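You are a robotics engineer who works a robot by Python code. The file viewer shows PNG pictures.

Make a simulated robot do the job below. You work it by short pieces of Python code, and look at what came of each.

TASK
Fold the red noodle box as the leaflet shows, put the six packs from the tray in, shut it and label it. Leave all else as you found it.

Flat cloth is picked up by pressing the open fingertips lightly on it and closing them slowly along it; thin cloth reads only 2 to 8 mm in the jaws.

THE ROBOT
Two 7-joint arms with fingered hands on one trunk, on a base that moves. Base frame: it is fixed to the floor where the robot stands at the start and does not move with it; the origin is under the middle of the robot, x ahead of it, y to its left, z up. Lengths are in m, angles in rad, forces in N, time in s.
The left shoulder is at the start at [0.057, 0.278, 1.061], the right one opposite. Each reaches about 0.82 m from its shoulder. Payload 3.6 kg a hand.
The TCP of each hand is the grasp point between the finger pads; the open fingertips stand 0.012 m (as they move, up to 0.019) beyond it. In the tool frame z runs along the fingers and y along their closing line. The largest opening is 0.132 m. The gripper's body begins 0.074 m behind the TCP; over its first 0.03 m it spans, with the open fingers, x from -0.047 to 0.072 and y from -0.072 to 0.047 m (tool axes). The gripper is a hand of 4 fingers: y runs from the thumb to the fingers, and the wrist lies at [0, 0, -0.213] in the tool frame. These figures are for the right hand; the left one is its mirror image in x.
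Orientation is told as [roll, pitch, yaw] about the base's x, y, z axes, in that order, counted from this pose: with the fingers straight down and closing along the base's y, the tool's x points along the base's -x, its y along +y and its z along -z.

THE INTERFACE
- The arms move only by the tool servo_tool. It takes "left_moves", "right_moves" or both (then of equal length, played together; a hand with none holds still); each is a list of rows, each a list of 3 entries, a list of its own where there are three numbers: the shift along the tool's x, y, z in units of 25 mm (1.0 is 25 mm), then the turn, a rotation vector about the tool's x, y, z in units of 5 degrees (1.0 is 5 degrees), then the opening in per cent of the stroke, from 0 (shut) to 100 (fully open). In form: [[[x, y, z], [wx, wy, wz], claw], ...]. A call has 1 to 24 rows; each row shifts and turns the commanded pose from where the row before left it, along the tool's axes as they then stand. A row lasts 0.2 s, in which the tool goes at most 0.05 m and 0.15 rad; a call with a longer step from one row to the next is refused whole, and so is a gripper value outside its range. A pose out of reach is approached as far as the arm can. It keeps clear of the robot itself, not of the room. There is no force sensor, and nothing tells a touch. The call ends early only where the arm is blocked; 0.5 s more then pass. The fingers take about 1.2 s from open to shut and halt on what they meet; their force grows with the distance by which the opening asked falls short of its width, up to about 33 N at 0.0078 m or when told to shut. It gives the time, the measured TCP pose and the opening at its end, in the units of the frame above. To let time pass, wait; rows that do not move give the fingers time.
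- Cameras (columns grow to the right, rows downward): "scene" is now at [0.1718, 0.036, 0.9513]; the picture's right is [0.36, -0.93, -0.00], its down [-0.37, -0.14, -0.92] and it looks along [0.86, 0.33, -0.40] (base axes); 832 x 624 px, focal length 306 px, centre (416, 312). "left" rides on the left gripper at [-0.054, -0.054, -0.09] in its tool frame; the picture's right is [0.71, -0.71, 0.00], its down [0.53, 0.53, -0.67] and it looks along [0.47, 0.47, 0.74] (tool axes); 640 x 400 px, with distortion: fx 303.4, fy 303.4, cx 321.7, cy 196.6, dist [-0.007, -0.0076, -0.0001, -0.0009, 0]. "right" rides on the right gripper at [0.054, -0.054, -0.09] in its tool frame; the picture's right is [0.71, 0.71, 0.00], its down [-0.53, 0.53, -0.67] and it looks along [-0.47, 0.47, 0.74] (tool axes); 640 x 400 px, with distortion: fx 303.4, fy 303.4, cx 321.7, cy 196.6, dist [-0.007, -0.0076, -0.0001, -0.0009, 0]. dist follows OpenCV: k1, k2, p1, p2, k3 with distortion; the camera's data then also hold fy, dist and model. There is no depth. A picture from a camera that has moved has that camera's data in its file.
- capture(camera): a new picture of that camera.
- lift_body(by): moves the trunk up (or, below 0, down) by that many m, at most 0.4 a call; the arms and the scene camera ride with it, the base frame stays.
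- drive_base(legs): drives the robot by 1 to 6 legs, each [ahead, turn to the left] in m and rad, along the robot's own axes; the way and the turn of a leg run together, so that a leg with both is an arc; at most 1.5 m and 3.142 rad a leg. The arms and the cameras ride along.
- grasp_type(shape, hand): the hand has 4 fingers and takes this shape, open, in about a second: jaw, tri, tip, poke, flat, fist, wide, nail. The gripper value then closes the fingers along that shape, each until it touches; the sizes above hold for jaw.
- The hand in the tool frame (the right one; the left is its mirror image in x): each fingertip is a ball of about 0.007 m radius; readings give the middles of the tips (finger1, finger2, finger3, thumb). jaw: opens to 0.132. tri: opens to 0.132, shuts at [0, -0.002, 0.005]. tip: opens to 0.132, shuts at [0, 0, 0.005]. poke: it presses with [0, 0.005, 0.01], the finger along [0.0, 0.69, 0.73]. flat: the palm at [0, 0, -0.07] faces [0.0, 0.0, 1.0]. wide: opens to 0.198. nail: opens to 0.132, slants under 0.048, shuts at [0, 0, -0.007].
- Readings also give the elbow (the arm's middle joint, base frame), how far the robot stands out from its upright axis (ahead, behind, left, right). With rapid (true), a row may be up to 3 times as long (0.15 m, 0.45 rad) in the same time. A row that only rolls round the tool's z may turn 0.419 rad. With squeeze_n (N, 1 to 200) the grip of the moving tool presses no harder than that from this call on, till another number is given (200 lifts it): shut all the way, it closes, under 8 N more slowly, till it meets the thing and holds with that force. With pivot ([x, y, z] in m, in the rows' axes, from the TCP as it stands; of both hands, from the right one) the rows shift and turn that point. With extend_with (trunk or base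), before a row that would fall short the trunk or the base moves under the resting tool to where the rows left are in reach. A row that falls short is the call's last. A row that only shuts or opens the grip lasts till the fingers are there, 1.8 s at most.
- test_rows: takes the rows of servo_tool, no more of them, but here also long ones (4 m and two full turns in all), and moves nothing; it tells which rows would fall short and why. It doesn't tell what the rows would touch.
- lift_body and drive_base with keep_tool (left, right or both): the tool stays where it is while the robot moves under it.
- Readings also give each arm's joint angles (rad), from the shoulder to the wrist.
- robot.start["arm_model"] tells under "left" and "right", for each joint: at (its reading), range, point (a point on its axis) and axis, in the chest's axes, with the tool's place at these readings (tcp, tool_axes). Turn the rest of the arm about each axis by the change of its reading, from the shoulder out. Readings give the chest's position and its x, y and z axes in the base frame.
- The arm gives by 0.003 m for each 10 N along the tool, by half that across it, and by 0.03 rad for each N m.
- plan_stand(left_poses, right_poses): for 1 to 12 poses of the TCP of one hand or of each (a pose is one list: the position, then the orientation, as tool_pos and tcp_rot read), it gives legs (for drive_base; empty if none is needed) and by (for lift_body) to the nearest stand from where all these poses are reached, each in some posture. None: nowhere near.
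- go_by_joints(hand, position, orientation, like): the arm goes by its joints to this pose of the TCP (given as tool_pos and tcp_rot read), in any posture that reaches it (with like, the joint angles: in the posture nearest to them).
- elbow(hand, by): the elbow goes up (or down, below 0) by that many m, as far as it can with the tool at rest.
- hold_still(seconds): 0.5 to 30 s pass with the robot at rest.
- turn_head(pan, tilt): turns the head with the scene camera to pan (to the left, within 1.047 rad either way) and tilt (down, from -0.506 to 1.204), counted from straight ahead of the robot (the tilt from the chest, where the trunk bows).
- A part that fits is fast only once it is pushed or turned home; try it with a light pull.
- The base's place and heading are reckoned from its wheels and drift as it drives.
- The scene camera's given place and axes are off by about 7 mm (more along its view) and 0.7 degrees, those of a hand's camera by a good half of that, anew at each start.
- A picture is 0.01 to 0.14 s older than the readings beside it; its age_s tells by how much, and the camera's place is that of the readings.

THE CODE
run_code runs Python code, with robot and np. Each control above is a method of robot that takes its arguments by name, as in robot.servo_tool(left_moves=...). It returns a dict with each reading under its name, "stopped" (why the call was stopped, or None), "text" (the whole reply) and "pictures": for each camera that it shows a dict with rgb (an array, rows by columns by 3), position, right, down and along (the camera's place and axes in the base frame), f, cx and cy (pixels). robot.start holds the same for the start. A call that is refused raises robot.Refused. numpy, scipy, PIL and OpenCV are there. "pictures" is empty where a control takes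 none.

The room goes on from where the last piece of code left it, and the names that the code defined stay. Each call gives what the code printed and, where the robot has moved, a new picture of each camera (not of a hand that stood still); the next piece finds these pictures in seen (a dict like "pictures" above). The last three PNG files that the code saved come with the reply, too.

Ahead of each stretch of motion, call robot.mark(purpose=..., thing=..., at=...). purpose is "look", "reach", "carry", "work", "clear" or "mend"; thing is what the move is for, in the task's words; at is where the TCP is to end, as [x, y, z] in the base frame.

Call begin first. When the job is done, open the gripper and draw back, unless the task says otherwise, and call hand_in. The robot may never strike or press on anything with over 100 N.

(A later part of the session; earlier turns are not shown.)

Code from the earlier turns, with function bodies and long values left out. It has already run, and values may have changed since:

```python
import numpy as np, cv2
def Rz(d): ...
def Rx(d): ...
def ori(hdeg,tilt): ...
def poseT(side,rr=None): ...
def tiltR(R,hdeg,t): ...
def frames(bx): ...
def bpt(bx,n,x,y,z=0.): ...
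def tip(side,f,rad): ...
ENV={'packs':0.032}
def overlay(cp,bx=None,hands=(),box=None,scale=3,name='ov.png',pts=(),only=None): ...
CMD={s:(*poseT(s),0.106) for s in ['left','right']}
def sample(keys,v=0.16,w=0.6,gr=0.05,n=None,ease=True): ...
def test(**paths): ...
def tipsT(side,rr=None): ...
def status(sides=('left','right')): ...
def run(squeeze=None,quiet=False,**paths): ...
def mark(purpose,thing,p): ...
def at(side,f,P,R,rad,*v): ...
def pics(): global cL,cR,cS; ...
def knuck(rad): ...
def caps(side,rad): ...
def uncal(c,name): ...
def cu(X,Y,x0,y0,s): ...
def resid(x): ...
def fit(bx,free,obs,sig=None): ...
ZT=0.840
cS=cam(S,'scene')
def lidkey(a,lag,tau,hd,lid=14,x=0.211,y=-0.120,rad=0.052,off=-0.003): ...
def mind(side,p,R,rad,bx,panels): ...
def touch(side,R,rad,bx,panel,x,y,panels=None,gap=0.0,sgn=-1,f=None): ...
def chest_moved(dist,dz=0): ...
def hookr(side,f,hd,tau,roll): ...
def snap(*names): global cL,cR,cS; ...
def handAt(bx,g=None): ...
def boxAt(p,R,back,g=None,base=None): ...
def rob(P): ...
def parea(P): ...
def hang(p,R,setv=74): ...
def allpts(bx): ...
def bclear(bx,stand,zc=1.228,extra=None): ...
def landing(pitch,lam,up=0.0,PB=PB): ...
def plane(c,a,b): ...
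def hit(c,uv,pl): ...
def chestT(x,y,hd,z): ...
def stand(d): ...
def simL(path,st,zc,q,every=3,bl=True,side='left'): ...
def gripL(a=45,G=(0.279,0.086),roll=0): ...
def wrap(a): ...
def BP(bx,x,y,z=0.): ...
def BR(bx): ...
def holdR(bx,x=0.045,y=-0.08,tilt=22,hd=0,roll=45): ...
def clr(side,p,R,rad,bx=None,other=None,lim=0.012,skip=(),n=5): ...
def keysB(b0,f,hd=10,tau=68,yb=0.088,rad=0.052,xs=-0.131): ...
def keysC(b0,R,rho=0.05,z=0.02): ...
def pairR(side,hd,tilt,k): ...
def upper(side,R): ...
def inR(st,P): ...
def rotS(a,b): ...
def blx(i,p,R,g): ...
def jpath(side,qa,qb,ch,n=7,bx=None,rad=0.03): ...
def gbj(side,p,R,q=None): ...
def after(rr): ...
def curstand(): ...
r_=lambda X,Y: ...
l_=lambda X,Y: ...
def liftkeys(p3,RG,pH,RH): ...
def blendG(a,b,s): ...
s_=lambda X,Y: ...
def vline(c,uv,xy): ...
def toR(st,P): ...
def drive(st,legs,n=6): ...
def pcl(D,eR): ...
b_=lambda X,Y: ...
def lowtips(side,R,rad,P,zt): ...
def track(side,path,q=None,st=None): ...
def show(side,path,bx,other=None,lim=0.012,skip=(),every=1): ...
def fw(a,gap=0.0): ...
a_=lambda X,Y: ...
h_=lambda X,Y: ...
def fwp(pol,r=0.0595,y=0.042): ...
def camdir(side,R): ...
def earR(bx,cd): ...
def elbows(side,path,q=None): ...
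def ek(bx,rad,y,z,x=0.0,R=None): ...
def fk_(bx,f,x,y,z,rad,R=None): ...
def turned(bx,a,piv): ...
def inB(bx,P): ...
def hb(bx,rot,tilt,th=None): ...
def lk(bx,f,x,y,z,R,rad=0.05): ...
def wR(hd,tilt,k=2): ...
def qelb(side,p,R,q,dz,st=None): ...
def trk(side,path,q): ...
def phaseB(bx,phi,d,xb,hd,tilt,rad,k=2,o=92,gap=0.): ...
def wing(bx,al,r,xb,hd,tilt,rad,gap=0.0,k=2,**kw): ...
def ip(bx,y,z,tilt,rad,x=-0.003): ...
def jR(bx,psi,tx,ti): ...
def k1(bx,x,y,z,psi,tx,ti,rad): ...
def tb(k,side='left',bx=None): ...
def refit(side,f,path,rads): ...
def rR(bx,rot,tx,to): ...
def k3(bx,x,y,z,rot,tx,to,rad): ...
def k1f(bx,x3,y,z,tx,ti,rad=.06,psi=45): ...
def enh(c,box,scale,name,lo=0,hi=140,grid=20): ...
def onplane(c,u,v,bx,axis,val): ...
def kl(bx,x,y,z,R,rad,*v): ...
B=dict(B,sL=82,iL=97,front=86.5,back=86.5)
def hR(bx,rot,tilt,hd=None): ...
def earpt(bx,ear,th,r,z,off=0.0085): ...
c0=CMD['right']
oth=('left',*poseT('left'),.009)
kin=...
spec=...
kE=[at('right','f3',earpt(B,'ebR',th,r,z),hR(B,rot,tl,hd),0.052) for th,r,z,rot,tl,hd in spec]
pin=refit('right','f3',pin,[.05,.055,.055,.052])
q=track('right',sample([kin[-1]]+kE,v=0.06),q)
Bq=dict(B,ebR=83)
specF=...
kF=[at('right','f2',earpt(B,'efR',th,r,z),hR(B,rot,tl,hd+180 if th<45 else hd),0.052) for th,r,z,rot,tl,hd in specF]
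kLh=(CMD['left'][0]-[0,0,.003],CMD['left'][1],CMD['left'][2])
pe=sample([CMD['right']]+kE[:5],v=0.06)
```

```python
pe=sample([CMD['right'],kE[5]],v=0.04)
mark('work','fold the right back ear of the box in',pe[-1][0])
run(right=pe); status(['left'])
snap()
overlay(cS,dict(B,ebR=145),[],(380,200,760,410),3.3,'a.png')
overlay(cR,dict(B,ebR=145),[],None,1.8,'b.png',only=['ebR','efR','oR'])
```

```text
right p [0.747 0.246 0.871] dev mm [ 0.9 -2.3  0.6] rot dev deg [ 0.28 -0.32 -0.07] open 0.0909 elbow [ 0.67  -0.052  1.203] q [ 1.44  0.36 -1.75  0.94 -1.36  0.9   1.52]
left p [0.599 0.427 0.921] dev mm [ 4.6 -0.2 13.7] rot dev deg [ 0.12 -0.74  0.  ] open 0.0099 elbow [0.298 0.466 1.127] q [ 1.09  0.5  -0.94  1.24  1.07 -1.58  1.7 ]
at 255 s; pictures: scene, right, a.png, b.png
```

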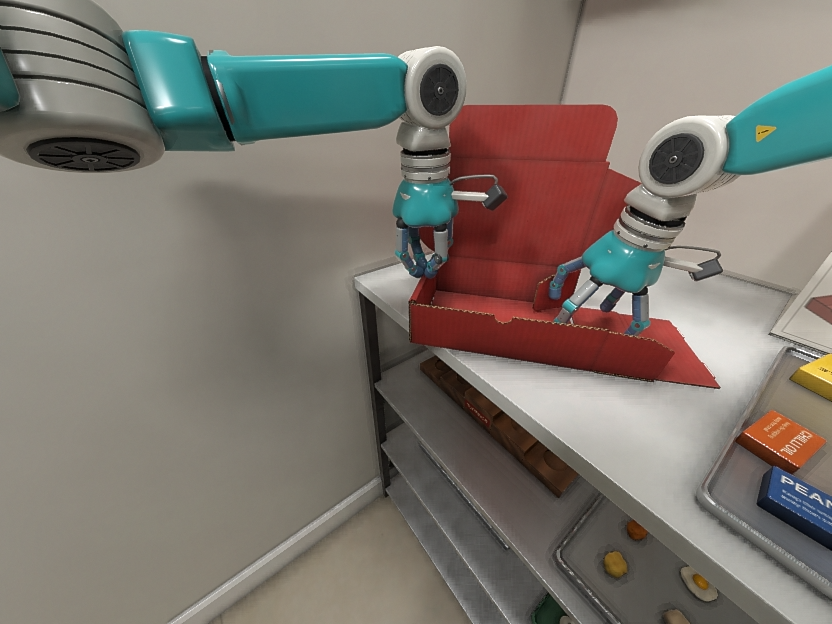

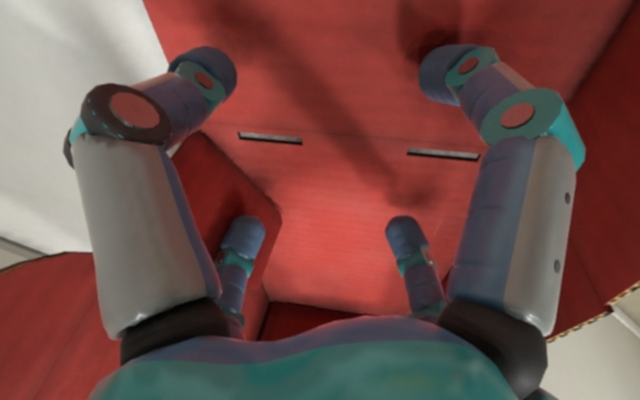

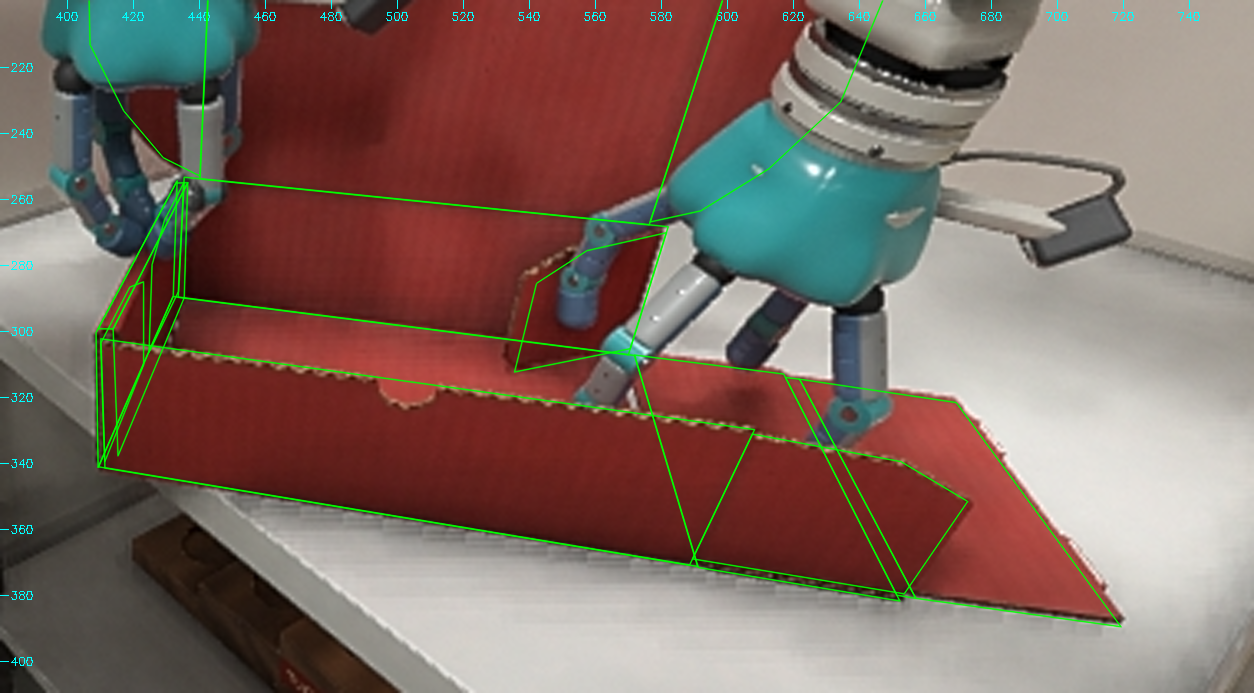

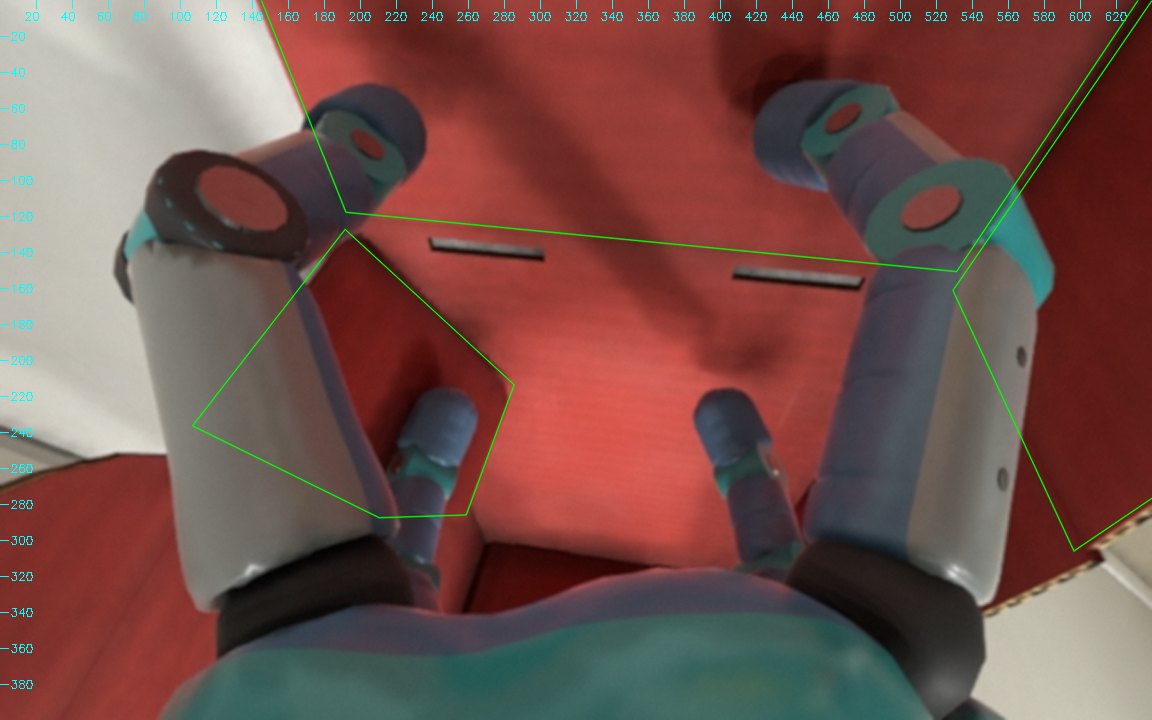

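```python
pe=sample([CMD['right'],kE[6]],v=0.04)
specF=[(0,.052,.020,84,11,0),(30,.052,.020,87,7,15),(60,.051,.023,81,5,60),(90,.049,.026,68,7,90),(120,.049,.030,57,9,105),(145,.050,.033,49,10,120),(165,.052,.034,45,10,130)]
kF=[at('right','f2',earpt(B,'efR',th,r,z),hR(B,rot,tl,hd),0.052) for th,r,z,rot,tl,hd in specF]
def k2r(x,y,z,rot,tl,hd,rad=.052): return at('right','f2',BP(B,x,y,z),hR(B,rot,tl,hd),rad)
kT=[kE[6],k2r(-.031,-.09,.024,45,11,40),k2r(-.038,-.15,.022,52,10,25),k2r(-.058,-.200,.021,66,10,10),k2r(-.082,-.207,.02,75,11,0),k2r(-.099,-.197,.02,81,11,0),k2r(-.097,-.17,.02,84,11,0)]
pT=sample(kT,v=0.11); show('right',pT,Bq,oth,lim=0.008,skip=('table',)); q=track('right',pe); q=track('right',pT,q)
for k,s in zip(kF,specF): print(s[0],tb(k,'right'),clr('right',*k,dict(Bq,efR=s[0]),oth,lim=0.008,skip=('table',)))
pF=sample([kT[-1]]+kF,v=0.06); track('right',pF,q); print(test(right=pe+pT))
```

```text
0 [0.75  0.255 0.871] f1t/oR:5
  1 [0.751 0.236 0.871] f1t/oR:5
  2 [0.762 0.218 0.871] f3t/ebR:-0 f1t/oR:6 f1t/sR:6 f1t/iR:7
  3 [0.778 0.201 0.872] f3t/ebR:-2 f1t/iR:7
  5 [0.795 0.163 0.874] f2m/efR:6
  6 [0.794 0.149 0.875] f2m/efR:6
right rows 4 elbow y -0.044..-0.031 z min 1.20 margin 0.68 (joint 2 row 3) err 0.0001 q end [ 1.45  0.28 -1.76  0.83 -1.38  0.91  1.52] max dq 0.02
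right rows 11 elbow y -0.123..-0.040 z min 1.20 margin 0.66 (joint 3 row 8) err 0.0002 q end [ 1.53  0.56 -1.89  1.39 -1.61  0.87  1.21] max dq 0.11
0 [[-0.042, -0.225, 0.029], [-0.087, -0.168, 0.02], [-0.031, -0.122, 0.031], [0.014, -0.179, 0.04]] f2t/efR:-0
30 [[-0.011, -0.22, 0.024], [-0.06, -0.165, 0.02], [-0.006, -0.116, 0.028], [0.043, -0.171, 0.032]] f2t/efR:-0 f3t/ebR:6
60 [[0.004, -0.208, 0.02], [-0.039, -0.149, 0.023], [0.02, -0.106, 0.029], [0.064, -0.165, 0.026]] f2t/efR:-1 f3t/ebR:7
90 [[-0.001, -0.191, 0.018], [-0.03, -0.124, 0.026], [0.038, -0.096, 0.03], [0.066, -0.163, 0.021]] f2t/efR:-2 f1t/sR:8 f1t/iR:8
120 [[-0.018, -0.17, 0.019], [-0.033, -0.099, 0.03], [0.039, -0.083, 0.029], [0.054, -0.154, 0.018]] f2t/efR:-5
145 [[-0.039, -0.152, 0.022], [-0.044, -0.08, 0.033], [0.029, -0.074, 0.027], [0.034, -0.147, 0.016]] f2t/efR:-5 tht/oR:6
165 [[-0.058, -0.141, 0.024], [-0.058, -0.068, 0.034], [0.015, -0.067, 0.026], [0.015, -0.14, 0.016]] f2t/efR:-4 tht/oR:6 tht/ebR:7
right rows 14 elbow y -0.095..0.004 z min 1.16 margin 0.24 (joint 4 row 9) err 0.0002 q end [ 1.42  0.18 -1.68  0.58 -1.16  1.23  1.28] max dq 0.17
every row is in reach
right fingertips at the last pose, as now bent (base frame): [[0.778, -0.051, 0.869], [0.712, -0.019, 0.861], [0.743, 0.047, 0.872], [0.809, 0.015, 0.881]]
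at 255 s; pictures: scene
```

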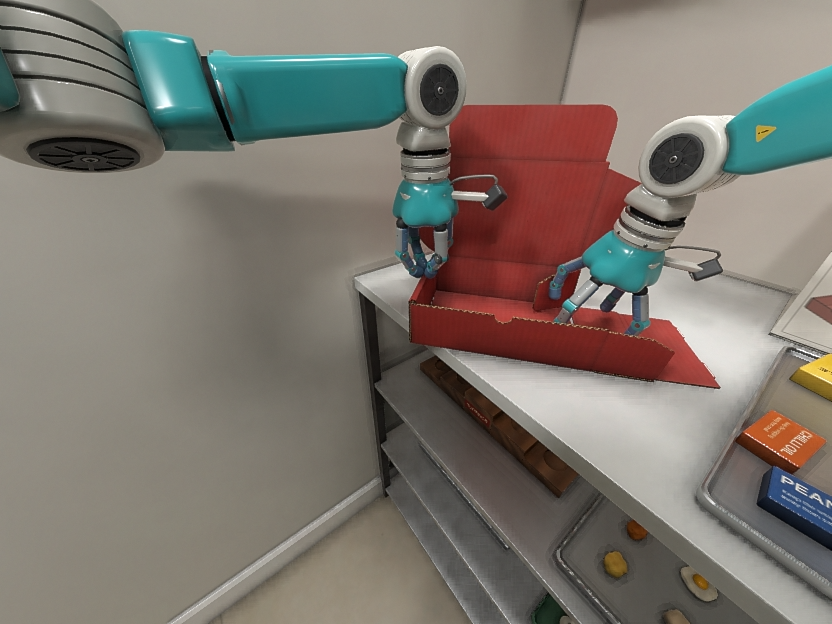

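```python
mark('work','fold the right back ear of the box in',pe[-1][0])
run(right=pe)
mark('reach','the right front ear of the box',pT[-1][0])
run(right=pT); status(['left'])
snap()
overlay(cS,Bq,[],(380,200,760,410),3.3,'a.png')
overlay(cR,Bq,[],None,1.8,'b.png',only=['ebR','efR','oR'])
```

```text
right p [0.75  0.264 0.871] dev mm [-0.1 -1.9 -0.4] rot dev deg [-0.09 -0.29  0.18] open 0.0913 elbow [ 0.658 -0.029  1.199] q [ 1.46  0.29 -1.77  0.86 -1.39  0.9   1.53]
right p [0.741 0.167 0.876] dev mm [ 0.8 -1.3  0.5] rot dev deg [ 0.21 -0.21  0.18] open 0.0913 elbow [ 0.702 -0.094  1.249] q [ 1.55  0.57 -1.92  1.41 -1.61  0.85  1.22]
left p [0.599 0.427 0.921] dev mm [ 4.7 -0.3 13.6] rot dev deg [ 0.12 -0.74  0.12] open 0.0099 elbow [0.298 0.466 1.127] q [ 1.09  0.5  -0.94  1.24  1.07 -1.58  1.7 ]
at 259 s; pictures: scene, right, a.png, b.png
```

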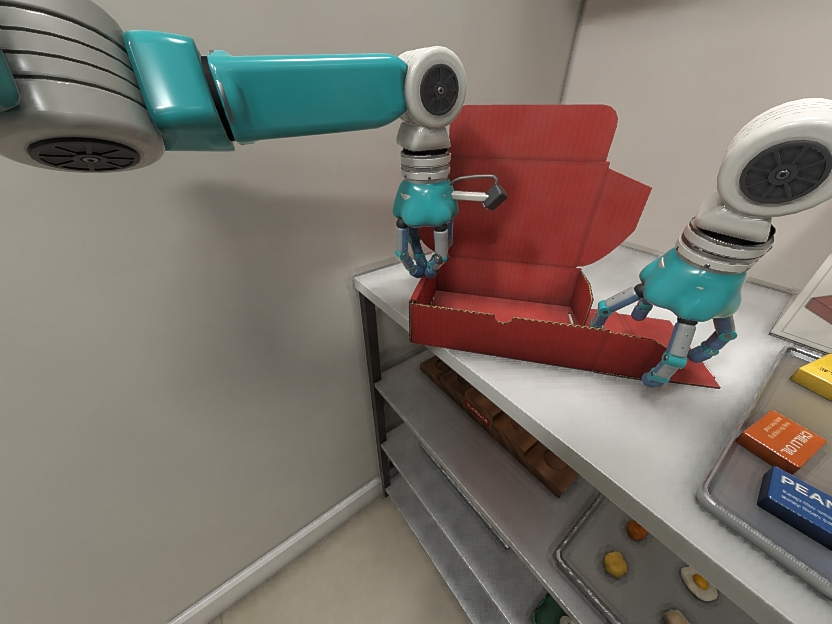

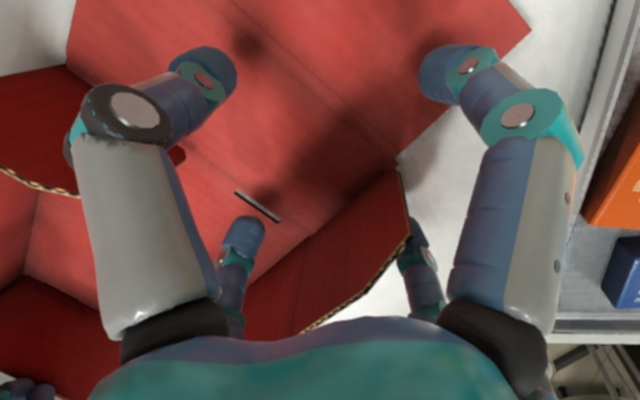

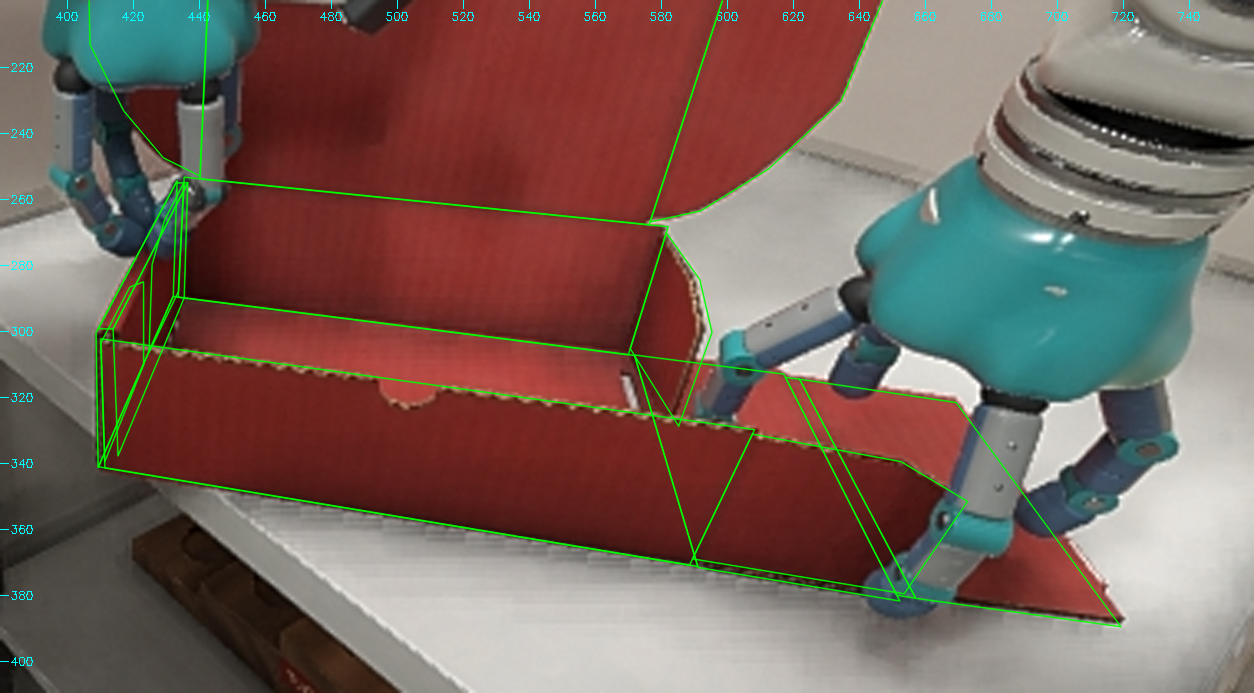

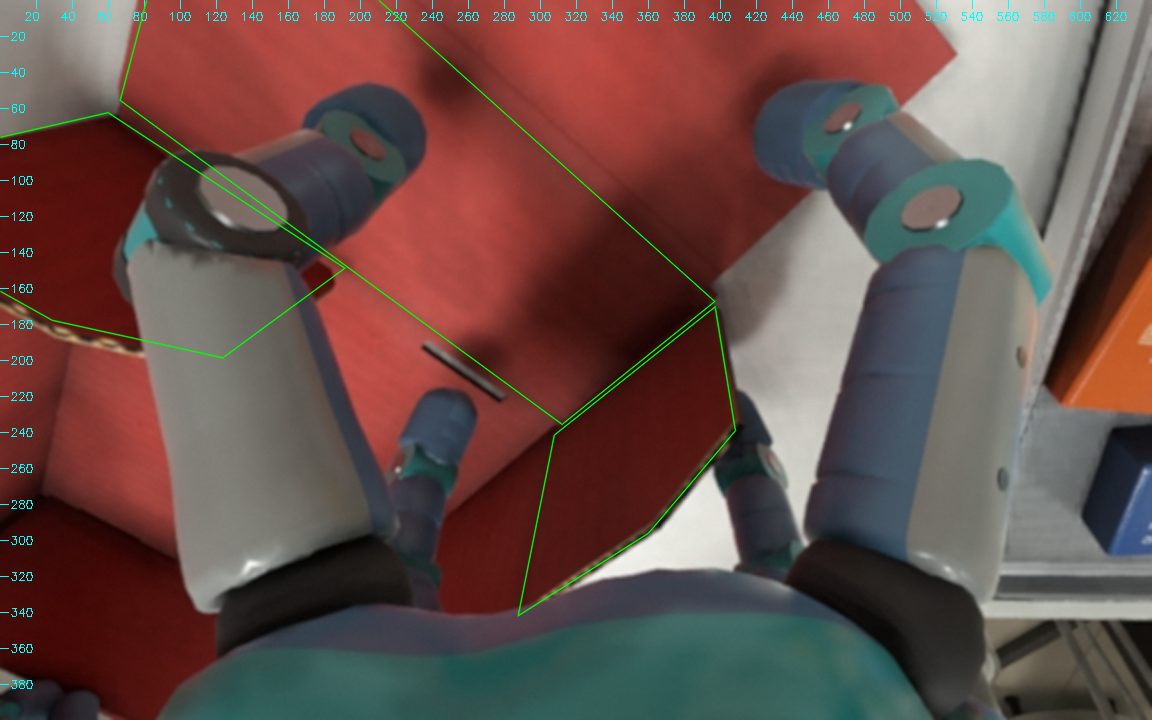

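```python
Bq=dict(B,ebR=86)
specF=[(0,.052,.020,87,11,0),(30,.052,.020,91,7,15),(60,.051,.023,85,5,60),(90,.049,.026,70,7,90),(120,.049,.030,57,9,105),(145,.050,.033,49,10,120),(164,.052,.034,45,10,130)]
kF=[at('right','f2',earpt(B,'efR',th,r,z),hR(B,rot,tl,hd),0.052) for th,r,z,rot,tl,hd in specF]
pF=sample([CMD['right']]+kF,v=0.055); show('right',pF,Bq,oth,lim=0.006,skip=('table','efR')); track('right',pF); t=test(right=pF); print(t[:40])
mark('work','fold the right front ear of the box in',pF[-1][0])
if 'every row' in t:
    run(right=pF); status(['left'])
    snap()
    overlay(cS,dict(Bq,efR=165),[],(380,200,760,410),3.3,'a.png')
    overlay(cR,dict(Bq,efR=165),[],None,1.8,'b.png',only=['ebR','efR','oR'])
```

```text
4 [0.767 0.207 0.872] f3t/ebR:4
  5 [0.772 0.218 0.871] f3t/ebR:6
right rows 15 elbow y -0.093..0.005 z min 1.16 margin 0.21 (joint 4 row 9) err 0.0002 q end [ 1.42  0.17 -1.69  0.56 -1.14  1.23  1.27] max dq 0.17
every row is in reach
right fingertips a
right p [0.718 0.238 0.871] dev mm [ 0.9 -1.5  0.4] rot dev deg [ 0.35  0.14 -0.04] open 0.0914 elbow [ 0.64  -0.014  1.182] q [ 1.42  0.2  -1.69  0.61 -1.15  1.22  1.29]
left p [0.599 0.427 0.921] dev mm [ 4.7 -0.3 13.6] rot dev deg [ 0.02 -0.62  0.11] open 0.0097 elbow [0.298 0.466 1.127] q [ 1.09  0.5  -0.94  1.24  1.07 -1.58  1.7 ]
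at 263 s; pictures: scene, right, a.png, b.png
```

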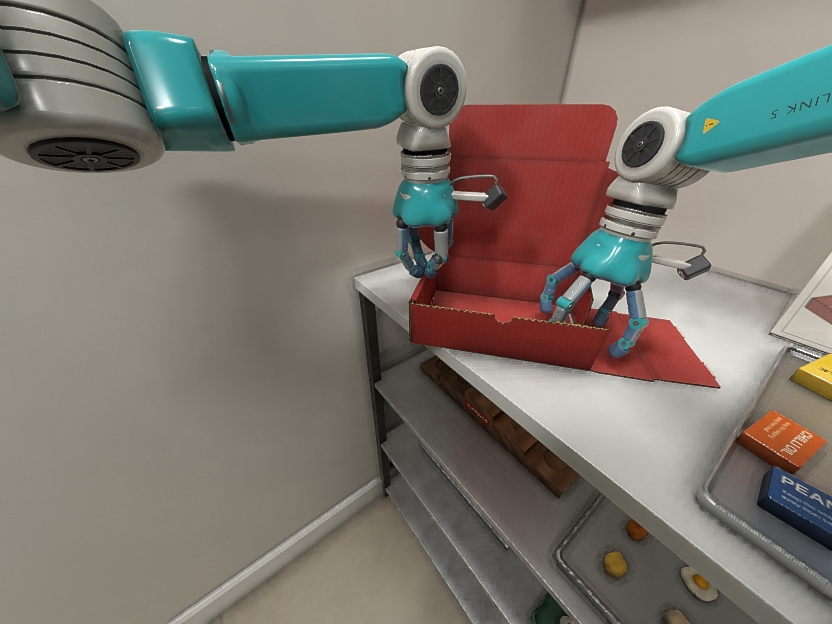

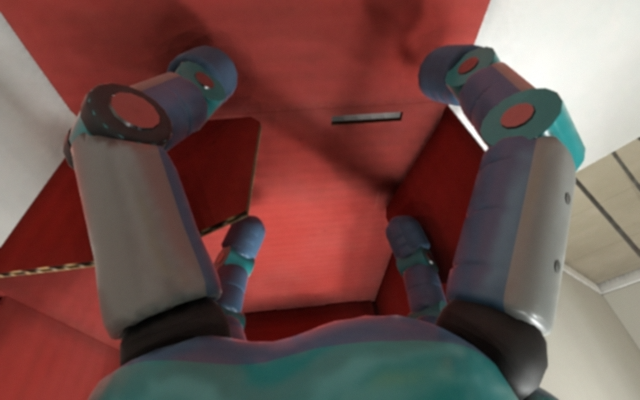

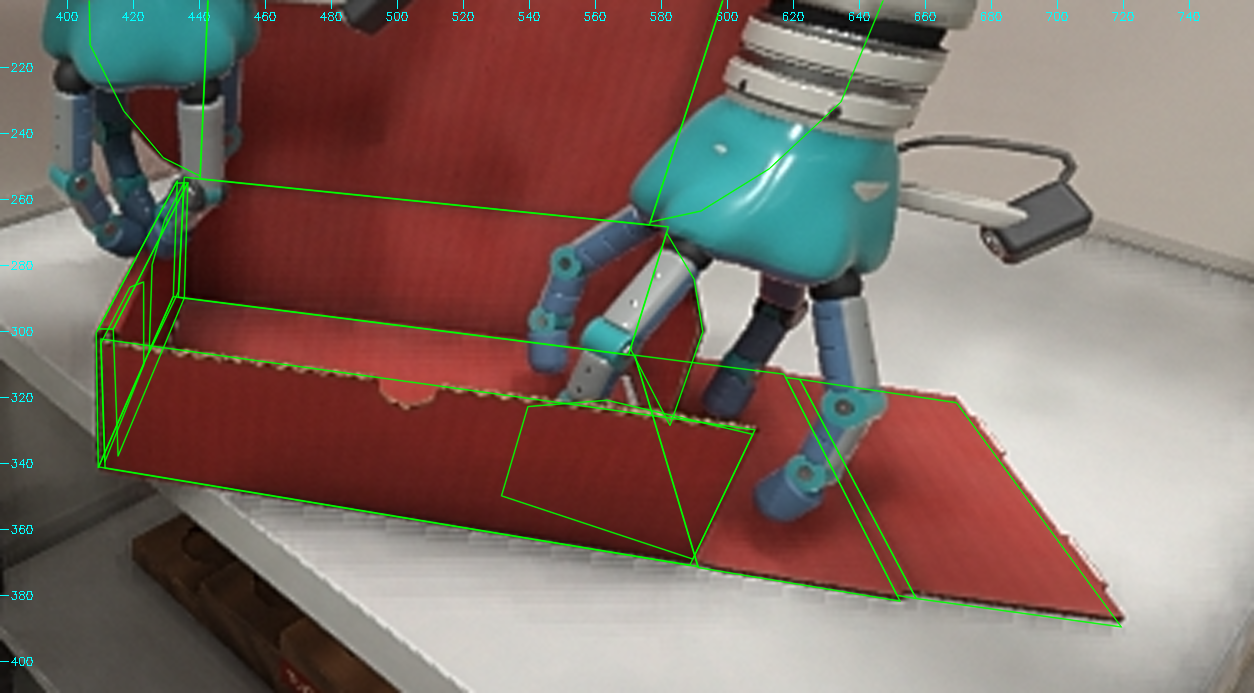

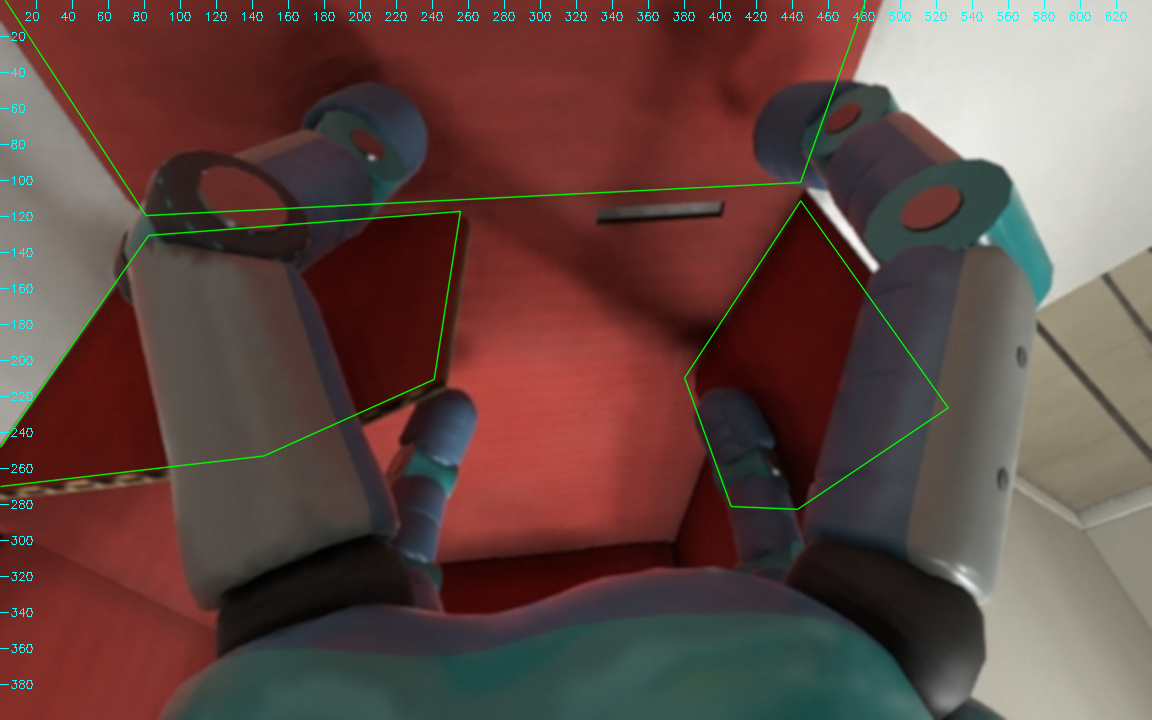

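```python
B30=fit(Bq,['x','y','yaw'],[(cS,{'RWf':(720,387.8),'RWb':(670.5,321),'bFL':(409.7,341.8),'bFR':(590.5,371)}),(cR,{('base',-0.0255,-0.1118):(332,121),('base',-0.0555,-0.1118):(402,116)})])
B=dict(B30,efR=86,ebR=86)
def tipped(bx,g):
    e=BP(bx,0,.12,0); c=e+Rz(bx['yaw'])@Rx(-g)@[0,-.12,0]; return dict(bx,x=c[0],y=c[1],dz=c[2]-ZT-.001,roll=-g)
def rotabout(k,bx,g):
    e=BP(bx,0,.12,-.001); Q=BR(bx)@Rx(-g)@BR(bx).T; return (e+Q@(k[0]-e),Q@k[1],k[2])
G=20; Bt=tipped(B,G)
def rw(bx,hd,tilt): return hR(bx,45+hd-90,tilt,hd)   # hd: box heading the fingers lean to; camera trails
INR=['f2','f3']
def wingR(bx,al,r,xb,hd,tilt,rad,gap=0.,**kw):
    return touch('right',rw(B,hd,tilt),rad,dict(bx,oR=al,**kw),'iR',xb,-0.1187-r,panels=['iR','sR','oR'],gap=gap,f=INR)
ku=wingR(Bt,0,.115,-.005,84,56,.045,gap=.003)
print(tb(ku,'right'),clr('right',*ku,Bt,None,lim=0.035,n=8))
pre=(ku[0]-ku[1][:,2]*.035+BR(B)@[0,-.022,0],ku[1],.045); print(tb(pre,'right'))
for g in (0,5,10,15,20): print(g,clr('right',*pre,tipped(B,g),None,lim=0.03))
c0=CMD['right']
kx=[c0,k2r(-.042,-.085,.052,50,9,110),k2r(-.04,-.105,.095,50,12,90),at('right',INR,BP(B,-.01,-.2,.125),rw(B,88,34),.048),pre]
px=sample(kx,v=0.13); px=refit('right',INR,px,[.052,.052,.052,.052,.052,.052,.052,.049,.045]); show('right',px,B,oth,lim=0.008,skip=('efR',)); q=track('right',px); q=track('right',sample([pre,ku]),q)
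pl0,Rl0=poseT('left'); kl0=(pl0,Rl0,.009)
for g in (10,20): k=rotabout(kl0,B,g); print(g,k[0].round(3),clr('left',*k,tipped(B,g),None,lim=0.03,skip=('iL','sL','oL','efL','ebL')))
track('left',sample([kl0,rotabout(kl0,B,10),rotabout(kl0,B,20)]))
print('lid corner',bpt(Bt,'dL',.2675,.165).round(3))
```

```text
{'x': 0.6667, 'y': 0.3338, 'yaw': 38.5483, 'back': 86.5, 'lid': 4.5, 'front': 86.5, 'ebL': 90, 'efL': 90, 'oL': 90, 'sL': 82, 'iL': 97, 'ebR': 86} res [-0.   1.9 -1.2  0.4  0.5  0.9 -0.9  1.4  0.5 -1.1 -4.4  0.3]
[[-0.04, -0.255, 0.039], [-0.037, -0.22, 0.092], [0.027, -0.226, 0.092], [0.023, -0.262, 0.039]] wristb/leaflet:-7 f2m/iR:3 cam/packs:6 cam/tray:22 tht/table:31
[[-0.043, -0.306, 0.059], [-0.04, -0.27, 0.112], [0.024, -0.277, 0.112], [0.02, -0.312, 0.059]]
0 wristb/leaflet:-36 f1t/packs:22
5 wristb/leaflet:-36 f1t/packs:22
10 wristb/leaflet:-36 f1t/packs:22
15 wristb/leaflet:-36 f2t/iR:18 f1t/packs:22
20 wristb/leaflet:-36 f1t/packs:22 f2t/iR:29
  8 [0.815 0.129 0.949] wristb/leaflet:7
  9 [0.827 0.114 0.943] wristb/leaflet:-12
  10 [0.837 0.102 0.935] wristb/leaflet:-28
  11 [0.843 0.096 0.929] wristb/leaflet:-36
right rows 12 elbow y -0.206..-0.016 z min 1.14 margin 0.55 (joint 4 row 0) err 0.0002 q end [ 1.06  0.73 -1.2   0.63 -0.63  1.32  0.56] max dq 0.15
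right rows 3 elbow y -0.192..-0.181 z min 1.13 margin 0.62 (joint 4 row 0) err 0.0000 q end [ 1.05  0.67 -1.21  0.7  -0.65  1.2   0.6 ] max dq 0.04
10 [0.591 0.438 0.92 ] 
20 [0.582 0.449 0.918] 
left rows 5 elbow y 0.466..0.491 z min 1.10 margin 0.46 (joint 6 row 0) err 0.0000 q end [ 0.9   0.64 -0.75  1.33  1.25 -1.38  1.53] max dq 0.05
lid corner [0.586 0.561 1.005]
at 263 s; pictures: none, as the robot has not moved
```

```python
print(ENV)
G=21; Bt=tipped(B,G)
ku=wingR(Bt,0,.104,-.036,55,53,.045,gap=.003)
print(tb(ku,'right'),clr('right',*ku,Bt,None,lim=0.04,n=8))
hd=BR(B)@[np.cos(np.radians(55)),np.sin(np.radians(55)),0]
pre=(ku[0]-ku[1][:,2]*.03-hd*.04,ku[1],.045); print(tb(pre,'right'))
for g in (0,5,10,15,18,21): print(g,clr('right',*pre,tipped(B,g),None,lim=0.03))
kx=[c0,k2r(-.042,-.085,.052,50,9,110),k2r(-.045,-.105,.095,45,12,80),at('right',INR,BP(B,-.045,-.2,.125),rw(B,66,34),.048),pre]
px=sample(kx,v=0.13); px=refit('right',INR,px,[.052,.052,.052,.052,.052,.052,.052,.049,.045]); show('right',px,B,oth,lim=0.008,skip=('efR',)); q=track('right',px)
pu=sample([pre,(ku[0]-hd*.03+[0,0,-.003],ku[1],.045),ku],v=0.08); show('right',pu,Bt,None,lim=0.012); q=track('right',pu,q)
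specA=[(48,.108,-.03,60,53),(66,.113,-.018,70,48),(84,.117,-.006,82,43)]
kA=[wingR(B,al,r,xb,hd_,tl,.045) for al,r,xb,hd_,tl in specA]
for k,s in zip(kA,specA): print(s[0],tb(k,'right'),clr('right',*k,dict(B,oR=s[0]),None,lim=0.04))
q=track('right',sample([ku]+kA),q)
def ipR(y,z,tilt,rad,x=-.002,tx=0): return at('right',INR,BP(B,x,-y,z),hR(B,45,np.hypot(tilt,tx),np.degrees(np.arctan2(tilt,tx))),rad)
kB=[ipR(.099,.124,38,.045),ipR(.076,.104,29,.045),ipR(.070,.080,20,.045,tx=3),ipR(.071,.055,12,.045,tx=4),ipR(.076,.032,5,.045,tx=5),ipR(.09,.017,0,.045,tx=5),ipR(.108,.017,-3,.045,tx=5)]
kH=lowtips('left',tiltR(wR(B['yaw']-90,0),B['yaw']-90,15),.009,BP(B,0,.060,0),ZT+.0105)
print('holder',tb(kH),clr('left',*kH,B,None,lim=0.02,skip=('table',)))
for k,ph in zip(kB,(25,60,92,125,147,164,180)): print(ph,tb(k,'right'),clr('right',*k,dict(B,oR=90,sR=ph/2,iR=ph/2,efR=90,ebR=90),('left',*kH),lim=0.012,skip=('table',)),'|',clr('left',*kH,dict(B,oR=92,sR=ph/2,iR=ph/2),None,lim=0.03,skip=('table','base','iL','oL','sL','efL','ebL')))
track('right',sample([kA[-1]]+kB),q)
```

```text
{'packs': 0.032}
[[-0.084, -0.226, 0.038], [-0.062, -0.195, 0.089], [-0.01, -0.231, 0.089], [-0.032, -0.262, 0.038]] f2m/iR:3 cam/packs:11 f2t/sR:17 f2t/oR:22 f1t/tray:24 tht/table:30
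[[-0.121, -0.278, 0.056], [-0.099, -0.247, 0.107], [-0.047, -0.283, 0.107], [-0.069, -0.315, 0.056]]
0 tht/packs:16
5 tht/packs:16
10 tht/packs:16
15 tht/packs:16 f2t/iR:19
18 tht/packs:16 f2t/iR:20
21 tht/packs:16
right rows 13 elbow y -0.350..-0.016 z min 1.18 margin 0.55 (joint 4 row 0) err 0.0002 q end [ 0.88  1.23 -1.31  1.71 -0.9   0.35  1.28] max dq 0.22
  0 [0.776 0.064 0.92 ] tht/packs:10
  1 [0.776 0.075 0.911] f1t/packs:2
  2 [0.775 0.087 0.905] f1t/packs:1 f1t/tray:12
  3 [0.774 0.101 0.905] f1m/packs:7
  4 [0.773 0.114 0.906] f2m/iR:9 cam/packs:9
  5 [0.773 0.122 0.908] f2m/iR:3 cam/packs:11
right rows 6 elbow y -0.345..-0.292 z min 1.17 margin 0.82 (joint 4 row 0) err 0.0001 q end [ 1.    1.05 -1.43  1.59 -0.96  0.29  1.4 ] max dq 0.04
48 [[-0.077, -0.229, 0.011], [-0.058, -0.196, 0.061], [-0.002, -0.228, 0.061], [-0.022, -0.261, 0.011]] cam/packs:-17 cam/tray:-1 f2m/iR:0 f1t/table:3 f2t/sR:18
66 [[-0.062, -0.213, 0.047], [-0.048, -0.173, 0.095], [0.012, -0.195, 0.095], [-0.003, -0.235, 0.047]] f2t/iR:0 f2t/sR:26 cam/packs:29 f2t/oR:32 f1t/table:39
84 [[-0.044, -0.187, 0.071], [-0.038, -0.141, 0.115], [0.026, -0.15, 0.115], [0.019, -0.196, 0.071]] f2t/iR:0 f2t/sR:33 f3p/dR:37 f2t/oR:39
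right rows 6 elbow y -0.287..-0.178 z min 1.14 margin 1.03 (joint 4 row 0) err 0.0001 q end [ 1.19  0.73 -1.34  1.11 -0.93  0.93  1.1 ] max dq 0.13
holder [[0.006, 0.054, 0.013], [0.006, 0.066, 0.009], [-0.006, 0.066, 0.009], [-0.006, 0.054, 0.013]] f3t/base:-0 f2p/iL:0 f3p/sL:0 f2p/ebL:4 f3p/efL:4
25 [[-0.034, -0.149, 0.085], [-0.034, -0.099, 0.124], [0.03, -0.099, 0.124], [0.03, -0.149, 0.085]] f2t/iR:-5 | wristb/lid:27 wristb/dL:27 wristb/tuck:28
60 [[-0.034, -0.132, 0.073], [-0.034, -0.076, 0.104], [0.03, -0.076, 0.104], [0.03, -0.132, 0.073]] f2t/iR:-3 tht/oR:4 tht/sR:4 f1t/efR:7 tht/ebR:8 | wristb/lid:27 wristb/dL:27 wristb/tuck:28
92 [[-0.033, -0.13, 0.057], [-0.034, -0.07, 0.078], [0.03, -0.07, 0.082], [0.03, -0.13, 0.06]] f2t/iR:-2 f1t/oR:1 f1t/efR:4 tht/sR:4 tht/ebR:4 | wristb/lid:27 wristb/dL:27 wristb/tuck:28
125 [[-0.033, -0.133, 0.04], [-0.034, -0.071, 0.053], [0.03, -0.071, 0.057], [0.03, -0.133, 0.044]] f2t/iR:-1 f1t/oR:4 f1t/efR:7 tht/ebR:8 | wristb/lid:27 wristb/dL:27 wristb/tuck:28
147 [[-0.033, -0.139, 0.024], [-0.034, -0.076, 0.029], [0.03, -0.076, 0.035], [0.03, -0.14, 0.029]] f2t/iR:-1 f1t/oR:11 | wristb/lid:27 wristb/dL:27 wristb/tuck:28
164 [[-0.034, -0.154, 0.014], [-0.034, -0.09, 0.014], [0.03, -0.09, 0.02], [0.03, -0.154, 0.02]] f2t/iR:-3 f2t/base:4 | wristb/lid:27 wristb/dL:27 wristb/tuck:28
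180 [[-0.034, -0.172, 0.018], [-0.034, -0.108, 0.014], [0.03, -0.108, 0.02], [0.03, -0.171, 0.023]] f2t/iR:-5 f2t/efR:-2 f3t/ebR:-2 f2p/sR:0 f2t/oR:1 | wristb/lid:27 wristb/dL:27 wristb/tuck:28
right rows 9 elbow y -0.157..-0.025 z min 1.18 margin 0.66 (joint 2 row 7) err 0.0001 q end [ 1.48  0.27 -1.84  0.85 -1.36  1.06  1.54] max dq 0.10
at 263 s; pictures: none, as the robot has not moved
```

```python
G=24; Bt=tipped(B,G); HD=68
for ro in (0,8,-8):
    R=rw(B,HD,54)@Rz(ro); k=touch('right',R,.045,Bt,'iR',-.018,-.1187-.106,panels=['iR','sR','oR'],gap=.003,f=INR)
    Rn,tn=frames(Bt)['iR']; print(ro,[( (k[0]+R@tip('right',f,.045)-tn)@Rn).round(3).tolist() for f in INR],clr('right',*k,Bt,None,lim=0.04,n=8))
    if ro==-8: ku=k
hd=BR(B)@[np.cos(np.radians(HD)),np.sin(np.radians(HD)),0]
pre=(ku[0]-hd*.062+[0,0,.008],ku[1],.045); print(tb(pre,'right'))
for g in (0,10,15,18,21,24): print(g,clr('right',*pre,tipped(B,g),None,lim=0.03))
kx=[c0,k2r(-.042,-.085,.052,50,9,110),k2r(-.045,-.105,.095,45,12,80),at('right',INR,BP(B,-.04,-.2,.135),rw(B,72,34),.048),pre]
px=sample(kx,v=0.13); px=refit('right',INR,px,[.052,.052,.052,.052,.052,.052,.052,.049,.045]); show('right',px,B,oth,lim=0.015,skip=('efR',)); q=track('right',px)
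pu=sample([pre,(ku[0]-hd*.03+[0,0,-.002],ku[1],.045),ku],v=0.08); show('right',pu,Bt,None,lim=0.015); q=track('right',pu,q)
```

```text
0 [[-0.048, -0.214, -0.035], [0.012, -0.236, -0.044]] f2p/iR:3 cam/packs:23 f2t/sR:30 f2t/oR:34 cam/tray:39
8 [[-0.046, -0.213, -0.036], [0.01, -0.236, -0.054]] f2p/iR:3 cam/packs:19 f2t/sR:30 f2t/oR:34 cam/tray:35 tht/table:37
-8 [[-0.048, -0.215, -0.033], [0.012, -0.235, -0.034]] f2p/iR:3 cam/packs:29 f2t/sR:29 f2t/oR:33
[[-0.077, -0.294, 0.063], [-0.071, -0.257, 0.114], [-0.011, -0.276, 0.121], [-0.017, -0.313, 0.07]]
0 f1t/packs:23
10 f1t/packs:23
15 f2t/iR:9 f1t/packs:23
18 f2t/iR:7 f1t/packs:23
21 f2t/iR:21 f1t/packs:23
24 f1t/packs:23
  0 [0.729 0.24  0.879] tht/oR:15
right rows 12 elbow y -0.304..-0.016 z min 1.16 margin 0.55 (joint 4 row 0) err 0.0002 q end [ 0.92  1.06 -1.19  1.34 -0.72  0.77  0.8 ] max dq 0.22
  3 [0.799 0.121 0.926] f2p/iR:13
  4 [0.795 0.133 0.927] f2p/iR:7
  5 [0.793 0.139 0.928] f2p/iR:3
right rows 6 elbow y -0.300..-0.261 z min 1.15 margin 1.18 (joint 4 row 0) err 0.0002 q end [ 0.99  0.93 -1.25  1.3  -0.77  0.69  0.89] max dq 0.03
at 263 s; pictures: none, as the robot has not moved
```

```python
R=rw(B,70,52)@Rz(-5)
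k66=touch('right',R,.045,dict(B,oR=64),'iR',-.012,-.1187-.114,panels=['iR','sR','oR'],gap=0,f=INR)
print(tb(k66,'right'),clr('right',*k66,dict(B,oR=64),None,lim=0.04,n=8))
for g in (18,20,22,24,26,28): print(g,clr('right',*k66,tipped(B,g),None,lim=0.03,skip=('packs','tray','table','leaflet')))
for g in (24,20,16,12,8,4,0):
    for al in range(0,90,2):
        if mind('right',*k66,dict(tipped(B,g),oR=al),['iR','sR','oR'])>0 and al>=(24-g)*1.5: print(g,al,clr('right',*k66,dict(tipped(B,g),oR=al),None,lim=0.004)); break
```

```text
[[-0.051, -0.214, 0.042], [-0.042, -0.176, 0.092], [0.018, -0.194, 0.097], [0.01, -0.233, 0.047]] f2t/iR:0 cam/packs:19 f2t/sR:25 f2t/oR:31 f1t/table:34 cam/tray:35
18 f2t/iR:-9 f2t/sR:-9 f2t/oR:-6
20 f2m/iR:-9 f2t/sR:-3 f2t/oR:2
22 f2p/iR:-8 f2t/sR:6 f2t/oR:9
24 f2p/iR:4 f2t/sR:16 f2t/oR:18
26 f2p/iR:16 f2m/sR:26 f2t/oR:28
28 f2p/iR:28
24 0 f2p/iR:4
20 12 f2p/iR:2
16 24 f2p/iR:1
12 36 f2p/iR:2
8 24 f3t/iR:3
4 30 
0 36
at 263 s; pictures: none, as the robot has not moved
```

```python
G=26; Bt=tipped(B,G); ku=k66
hd=BR(B)@[np.cos(np.radians(70)),np.sin(np.radians(70)),0]
pre=(ku[0]-hd*.098+[0,0,.02],ku[1],.045); print(tb(pre,'right'))
print([ (g,clr('right',*pre,tipped(B,g),None,lim=0.025)) for g in (0,10,14,18,22,26)])
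kx=[c0,k2r(-.042,-.085,.052,50,9,110),k2r(-.045,-.105,.095,45,12,80),at('right',INR,BP(B,-.04,-.2,.13),rw(B,72,34),.048),pre]
px=sample(kx,v=0.13); px=refit('right',INR,px,[.052,.052,.052,.052,.052,.052,.052,.049,.045]); show('right',px,B,oth,lim=0.015,skip=('efR',)); q=track('right',px)
pu=sample([pre,(ku[0]-hd*.05+[0,0,.004],ku[1],.045),ku],v=0.08); show('right',pu,Bt,None,lim=0.015); q=track('right',pu,q)
# left: ease, then tip
cl=CMD['left']; pl0,Rl0=poseT('left'); tipc=pl0+Rl0@[0,0,.005]
def lk_tip(g):
    e=BP(B,0,.12,-.001); Q=BR(B)@Rx(-g)@BR(B).T; Qh=BR(B)@Rx(-g*.75)@BR(B).T
    c=BP(B,0,.116,.0705); P=e+Q@(c-e)+Qh@(tipc-c)+[-.0022,0.0002,-.0075]
    R=Qh@cl[1]; return (P-R@[0,0,.005],R,.009)
kl0=lk_tip(0); print(cl[0],kl0[0],pl0)
ptip=sample([lk_tip(g) for g in (0,6.5,13,19.5,26)],v=0.05,w=0.22); track('left',ptip); print(len(ptip)); show('left',ptip[-1:],Bt,None,lim=0.04,skip=('iL','sL','oL','efL','ebL'))
print('lid corner',bpt(Bt,'dL',.2675,.165).round(3),bpt(Bt,'tuck',.34,.101).round(3))
```

```text
[[-0.084, -0.306, 0.062], [-0.076, -0.268, 0.112], [-0.015, -0.286, 0.117], [-0.023, -0.325, 0.067]]
[(0, 'f1t/packs:22'), (10, 'f1t/packs:22'), (14, 'f2t/iR:19 f1t/packs:22'), (18, 'f2t/iR:18 f1t/packs:22'), (22, 'f1t/packs:22'), (26, 'f1t/packs:22')]
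  0 [0.728 0.24  0.879] tht/oR:14
right rows 12 elbow y -0.305..-0.016 z min 1.17 margin 0.55 (joint 4 row 0) err 0.0001 q end [ 0.94  1.07 -1.22  1.32 -0.72  0.82  0.83] max dq 0.22
  2 [0.803 0.099 0.921] f1t/packs:14
right rows 8 elbow y -0.300..-0.236 z min 1.15 margin 1.19 (joint 4 row 0) err 0.0001 q end [ 1.03  0.86 -1.3   1.25 -0.8   0.69  0.95] max dq 0.03
[0.595 0.427 0.907] [0.597 0.427 0.913] [0.599 0.427 0.921]
left rows 9 elbow y 0.462..0.492 z min 1.10 margin 0.45 (joint 6 row 0) err 0.0002 q end [ 0.89  0.65 -0.75  1.32  1.24 -1.37  1.51] max dq 0.03
9
  0 [0.576 0.454 0.908] wristb/tuck:37 f2p/dL:39 f1p/lid:39 wristb/wall:66
lid corner [0.576 0.574 0.993] [0.591 0.553 1.086]
at 263 s; pictures: none, as the robot has not moved
```

```python
mark('reach','the right side wall of the box',ku[0])
ok=run(right=px,left=[cl]*8+sample([cl,kl0],n=4),quiet=True)
mark('work','tip the box so that its right wing comes off the table',ptip[-1][0])
if ok: run(left=ptip); status(['right'])
snap()
overlay(cS,Bt,[],(330,60,832,420),2.5,'a.png')
overlay(cR,Bt,[],None,1.8,'b.png',only=['iR','oR'])
```

```text
left p [0.577 0.458 0.912] dev mm [1.4 3.7 4.5] rot dev deg [ 0.02 -0.56  0.24] open 0.0096 elbow [0.229 0.495 1.098] q [ 0.88  0.65 -0.74  1.34  1.24 -1.38  1.52]
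right p [0.816 0.067 0.933] dev mm [ 1.8 -0.6 -0.3] rot dev deg [ 0.01 -0.08 -0.12] open 0.0758 elbow [ 0.703 -0.305  1.169] q [ 0.94  1.08 -1.23  1.33 -0.7   0.81  0.82]
at 268 s; pictures: scene, right, left, a.png, b.png
```

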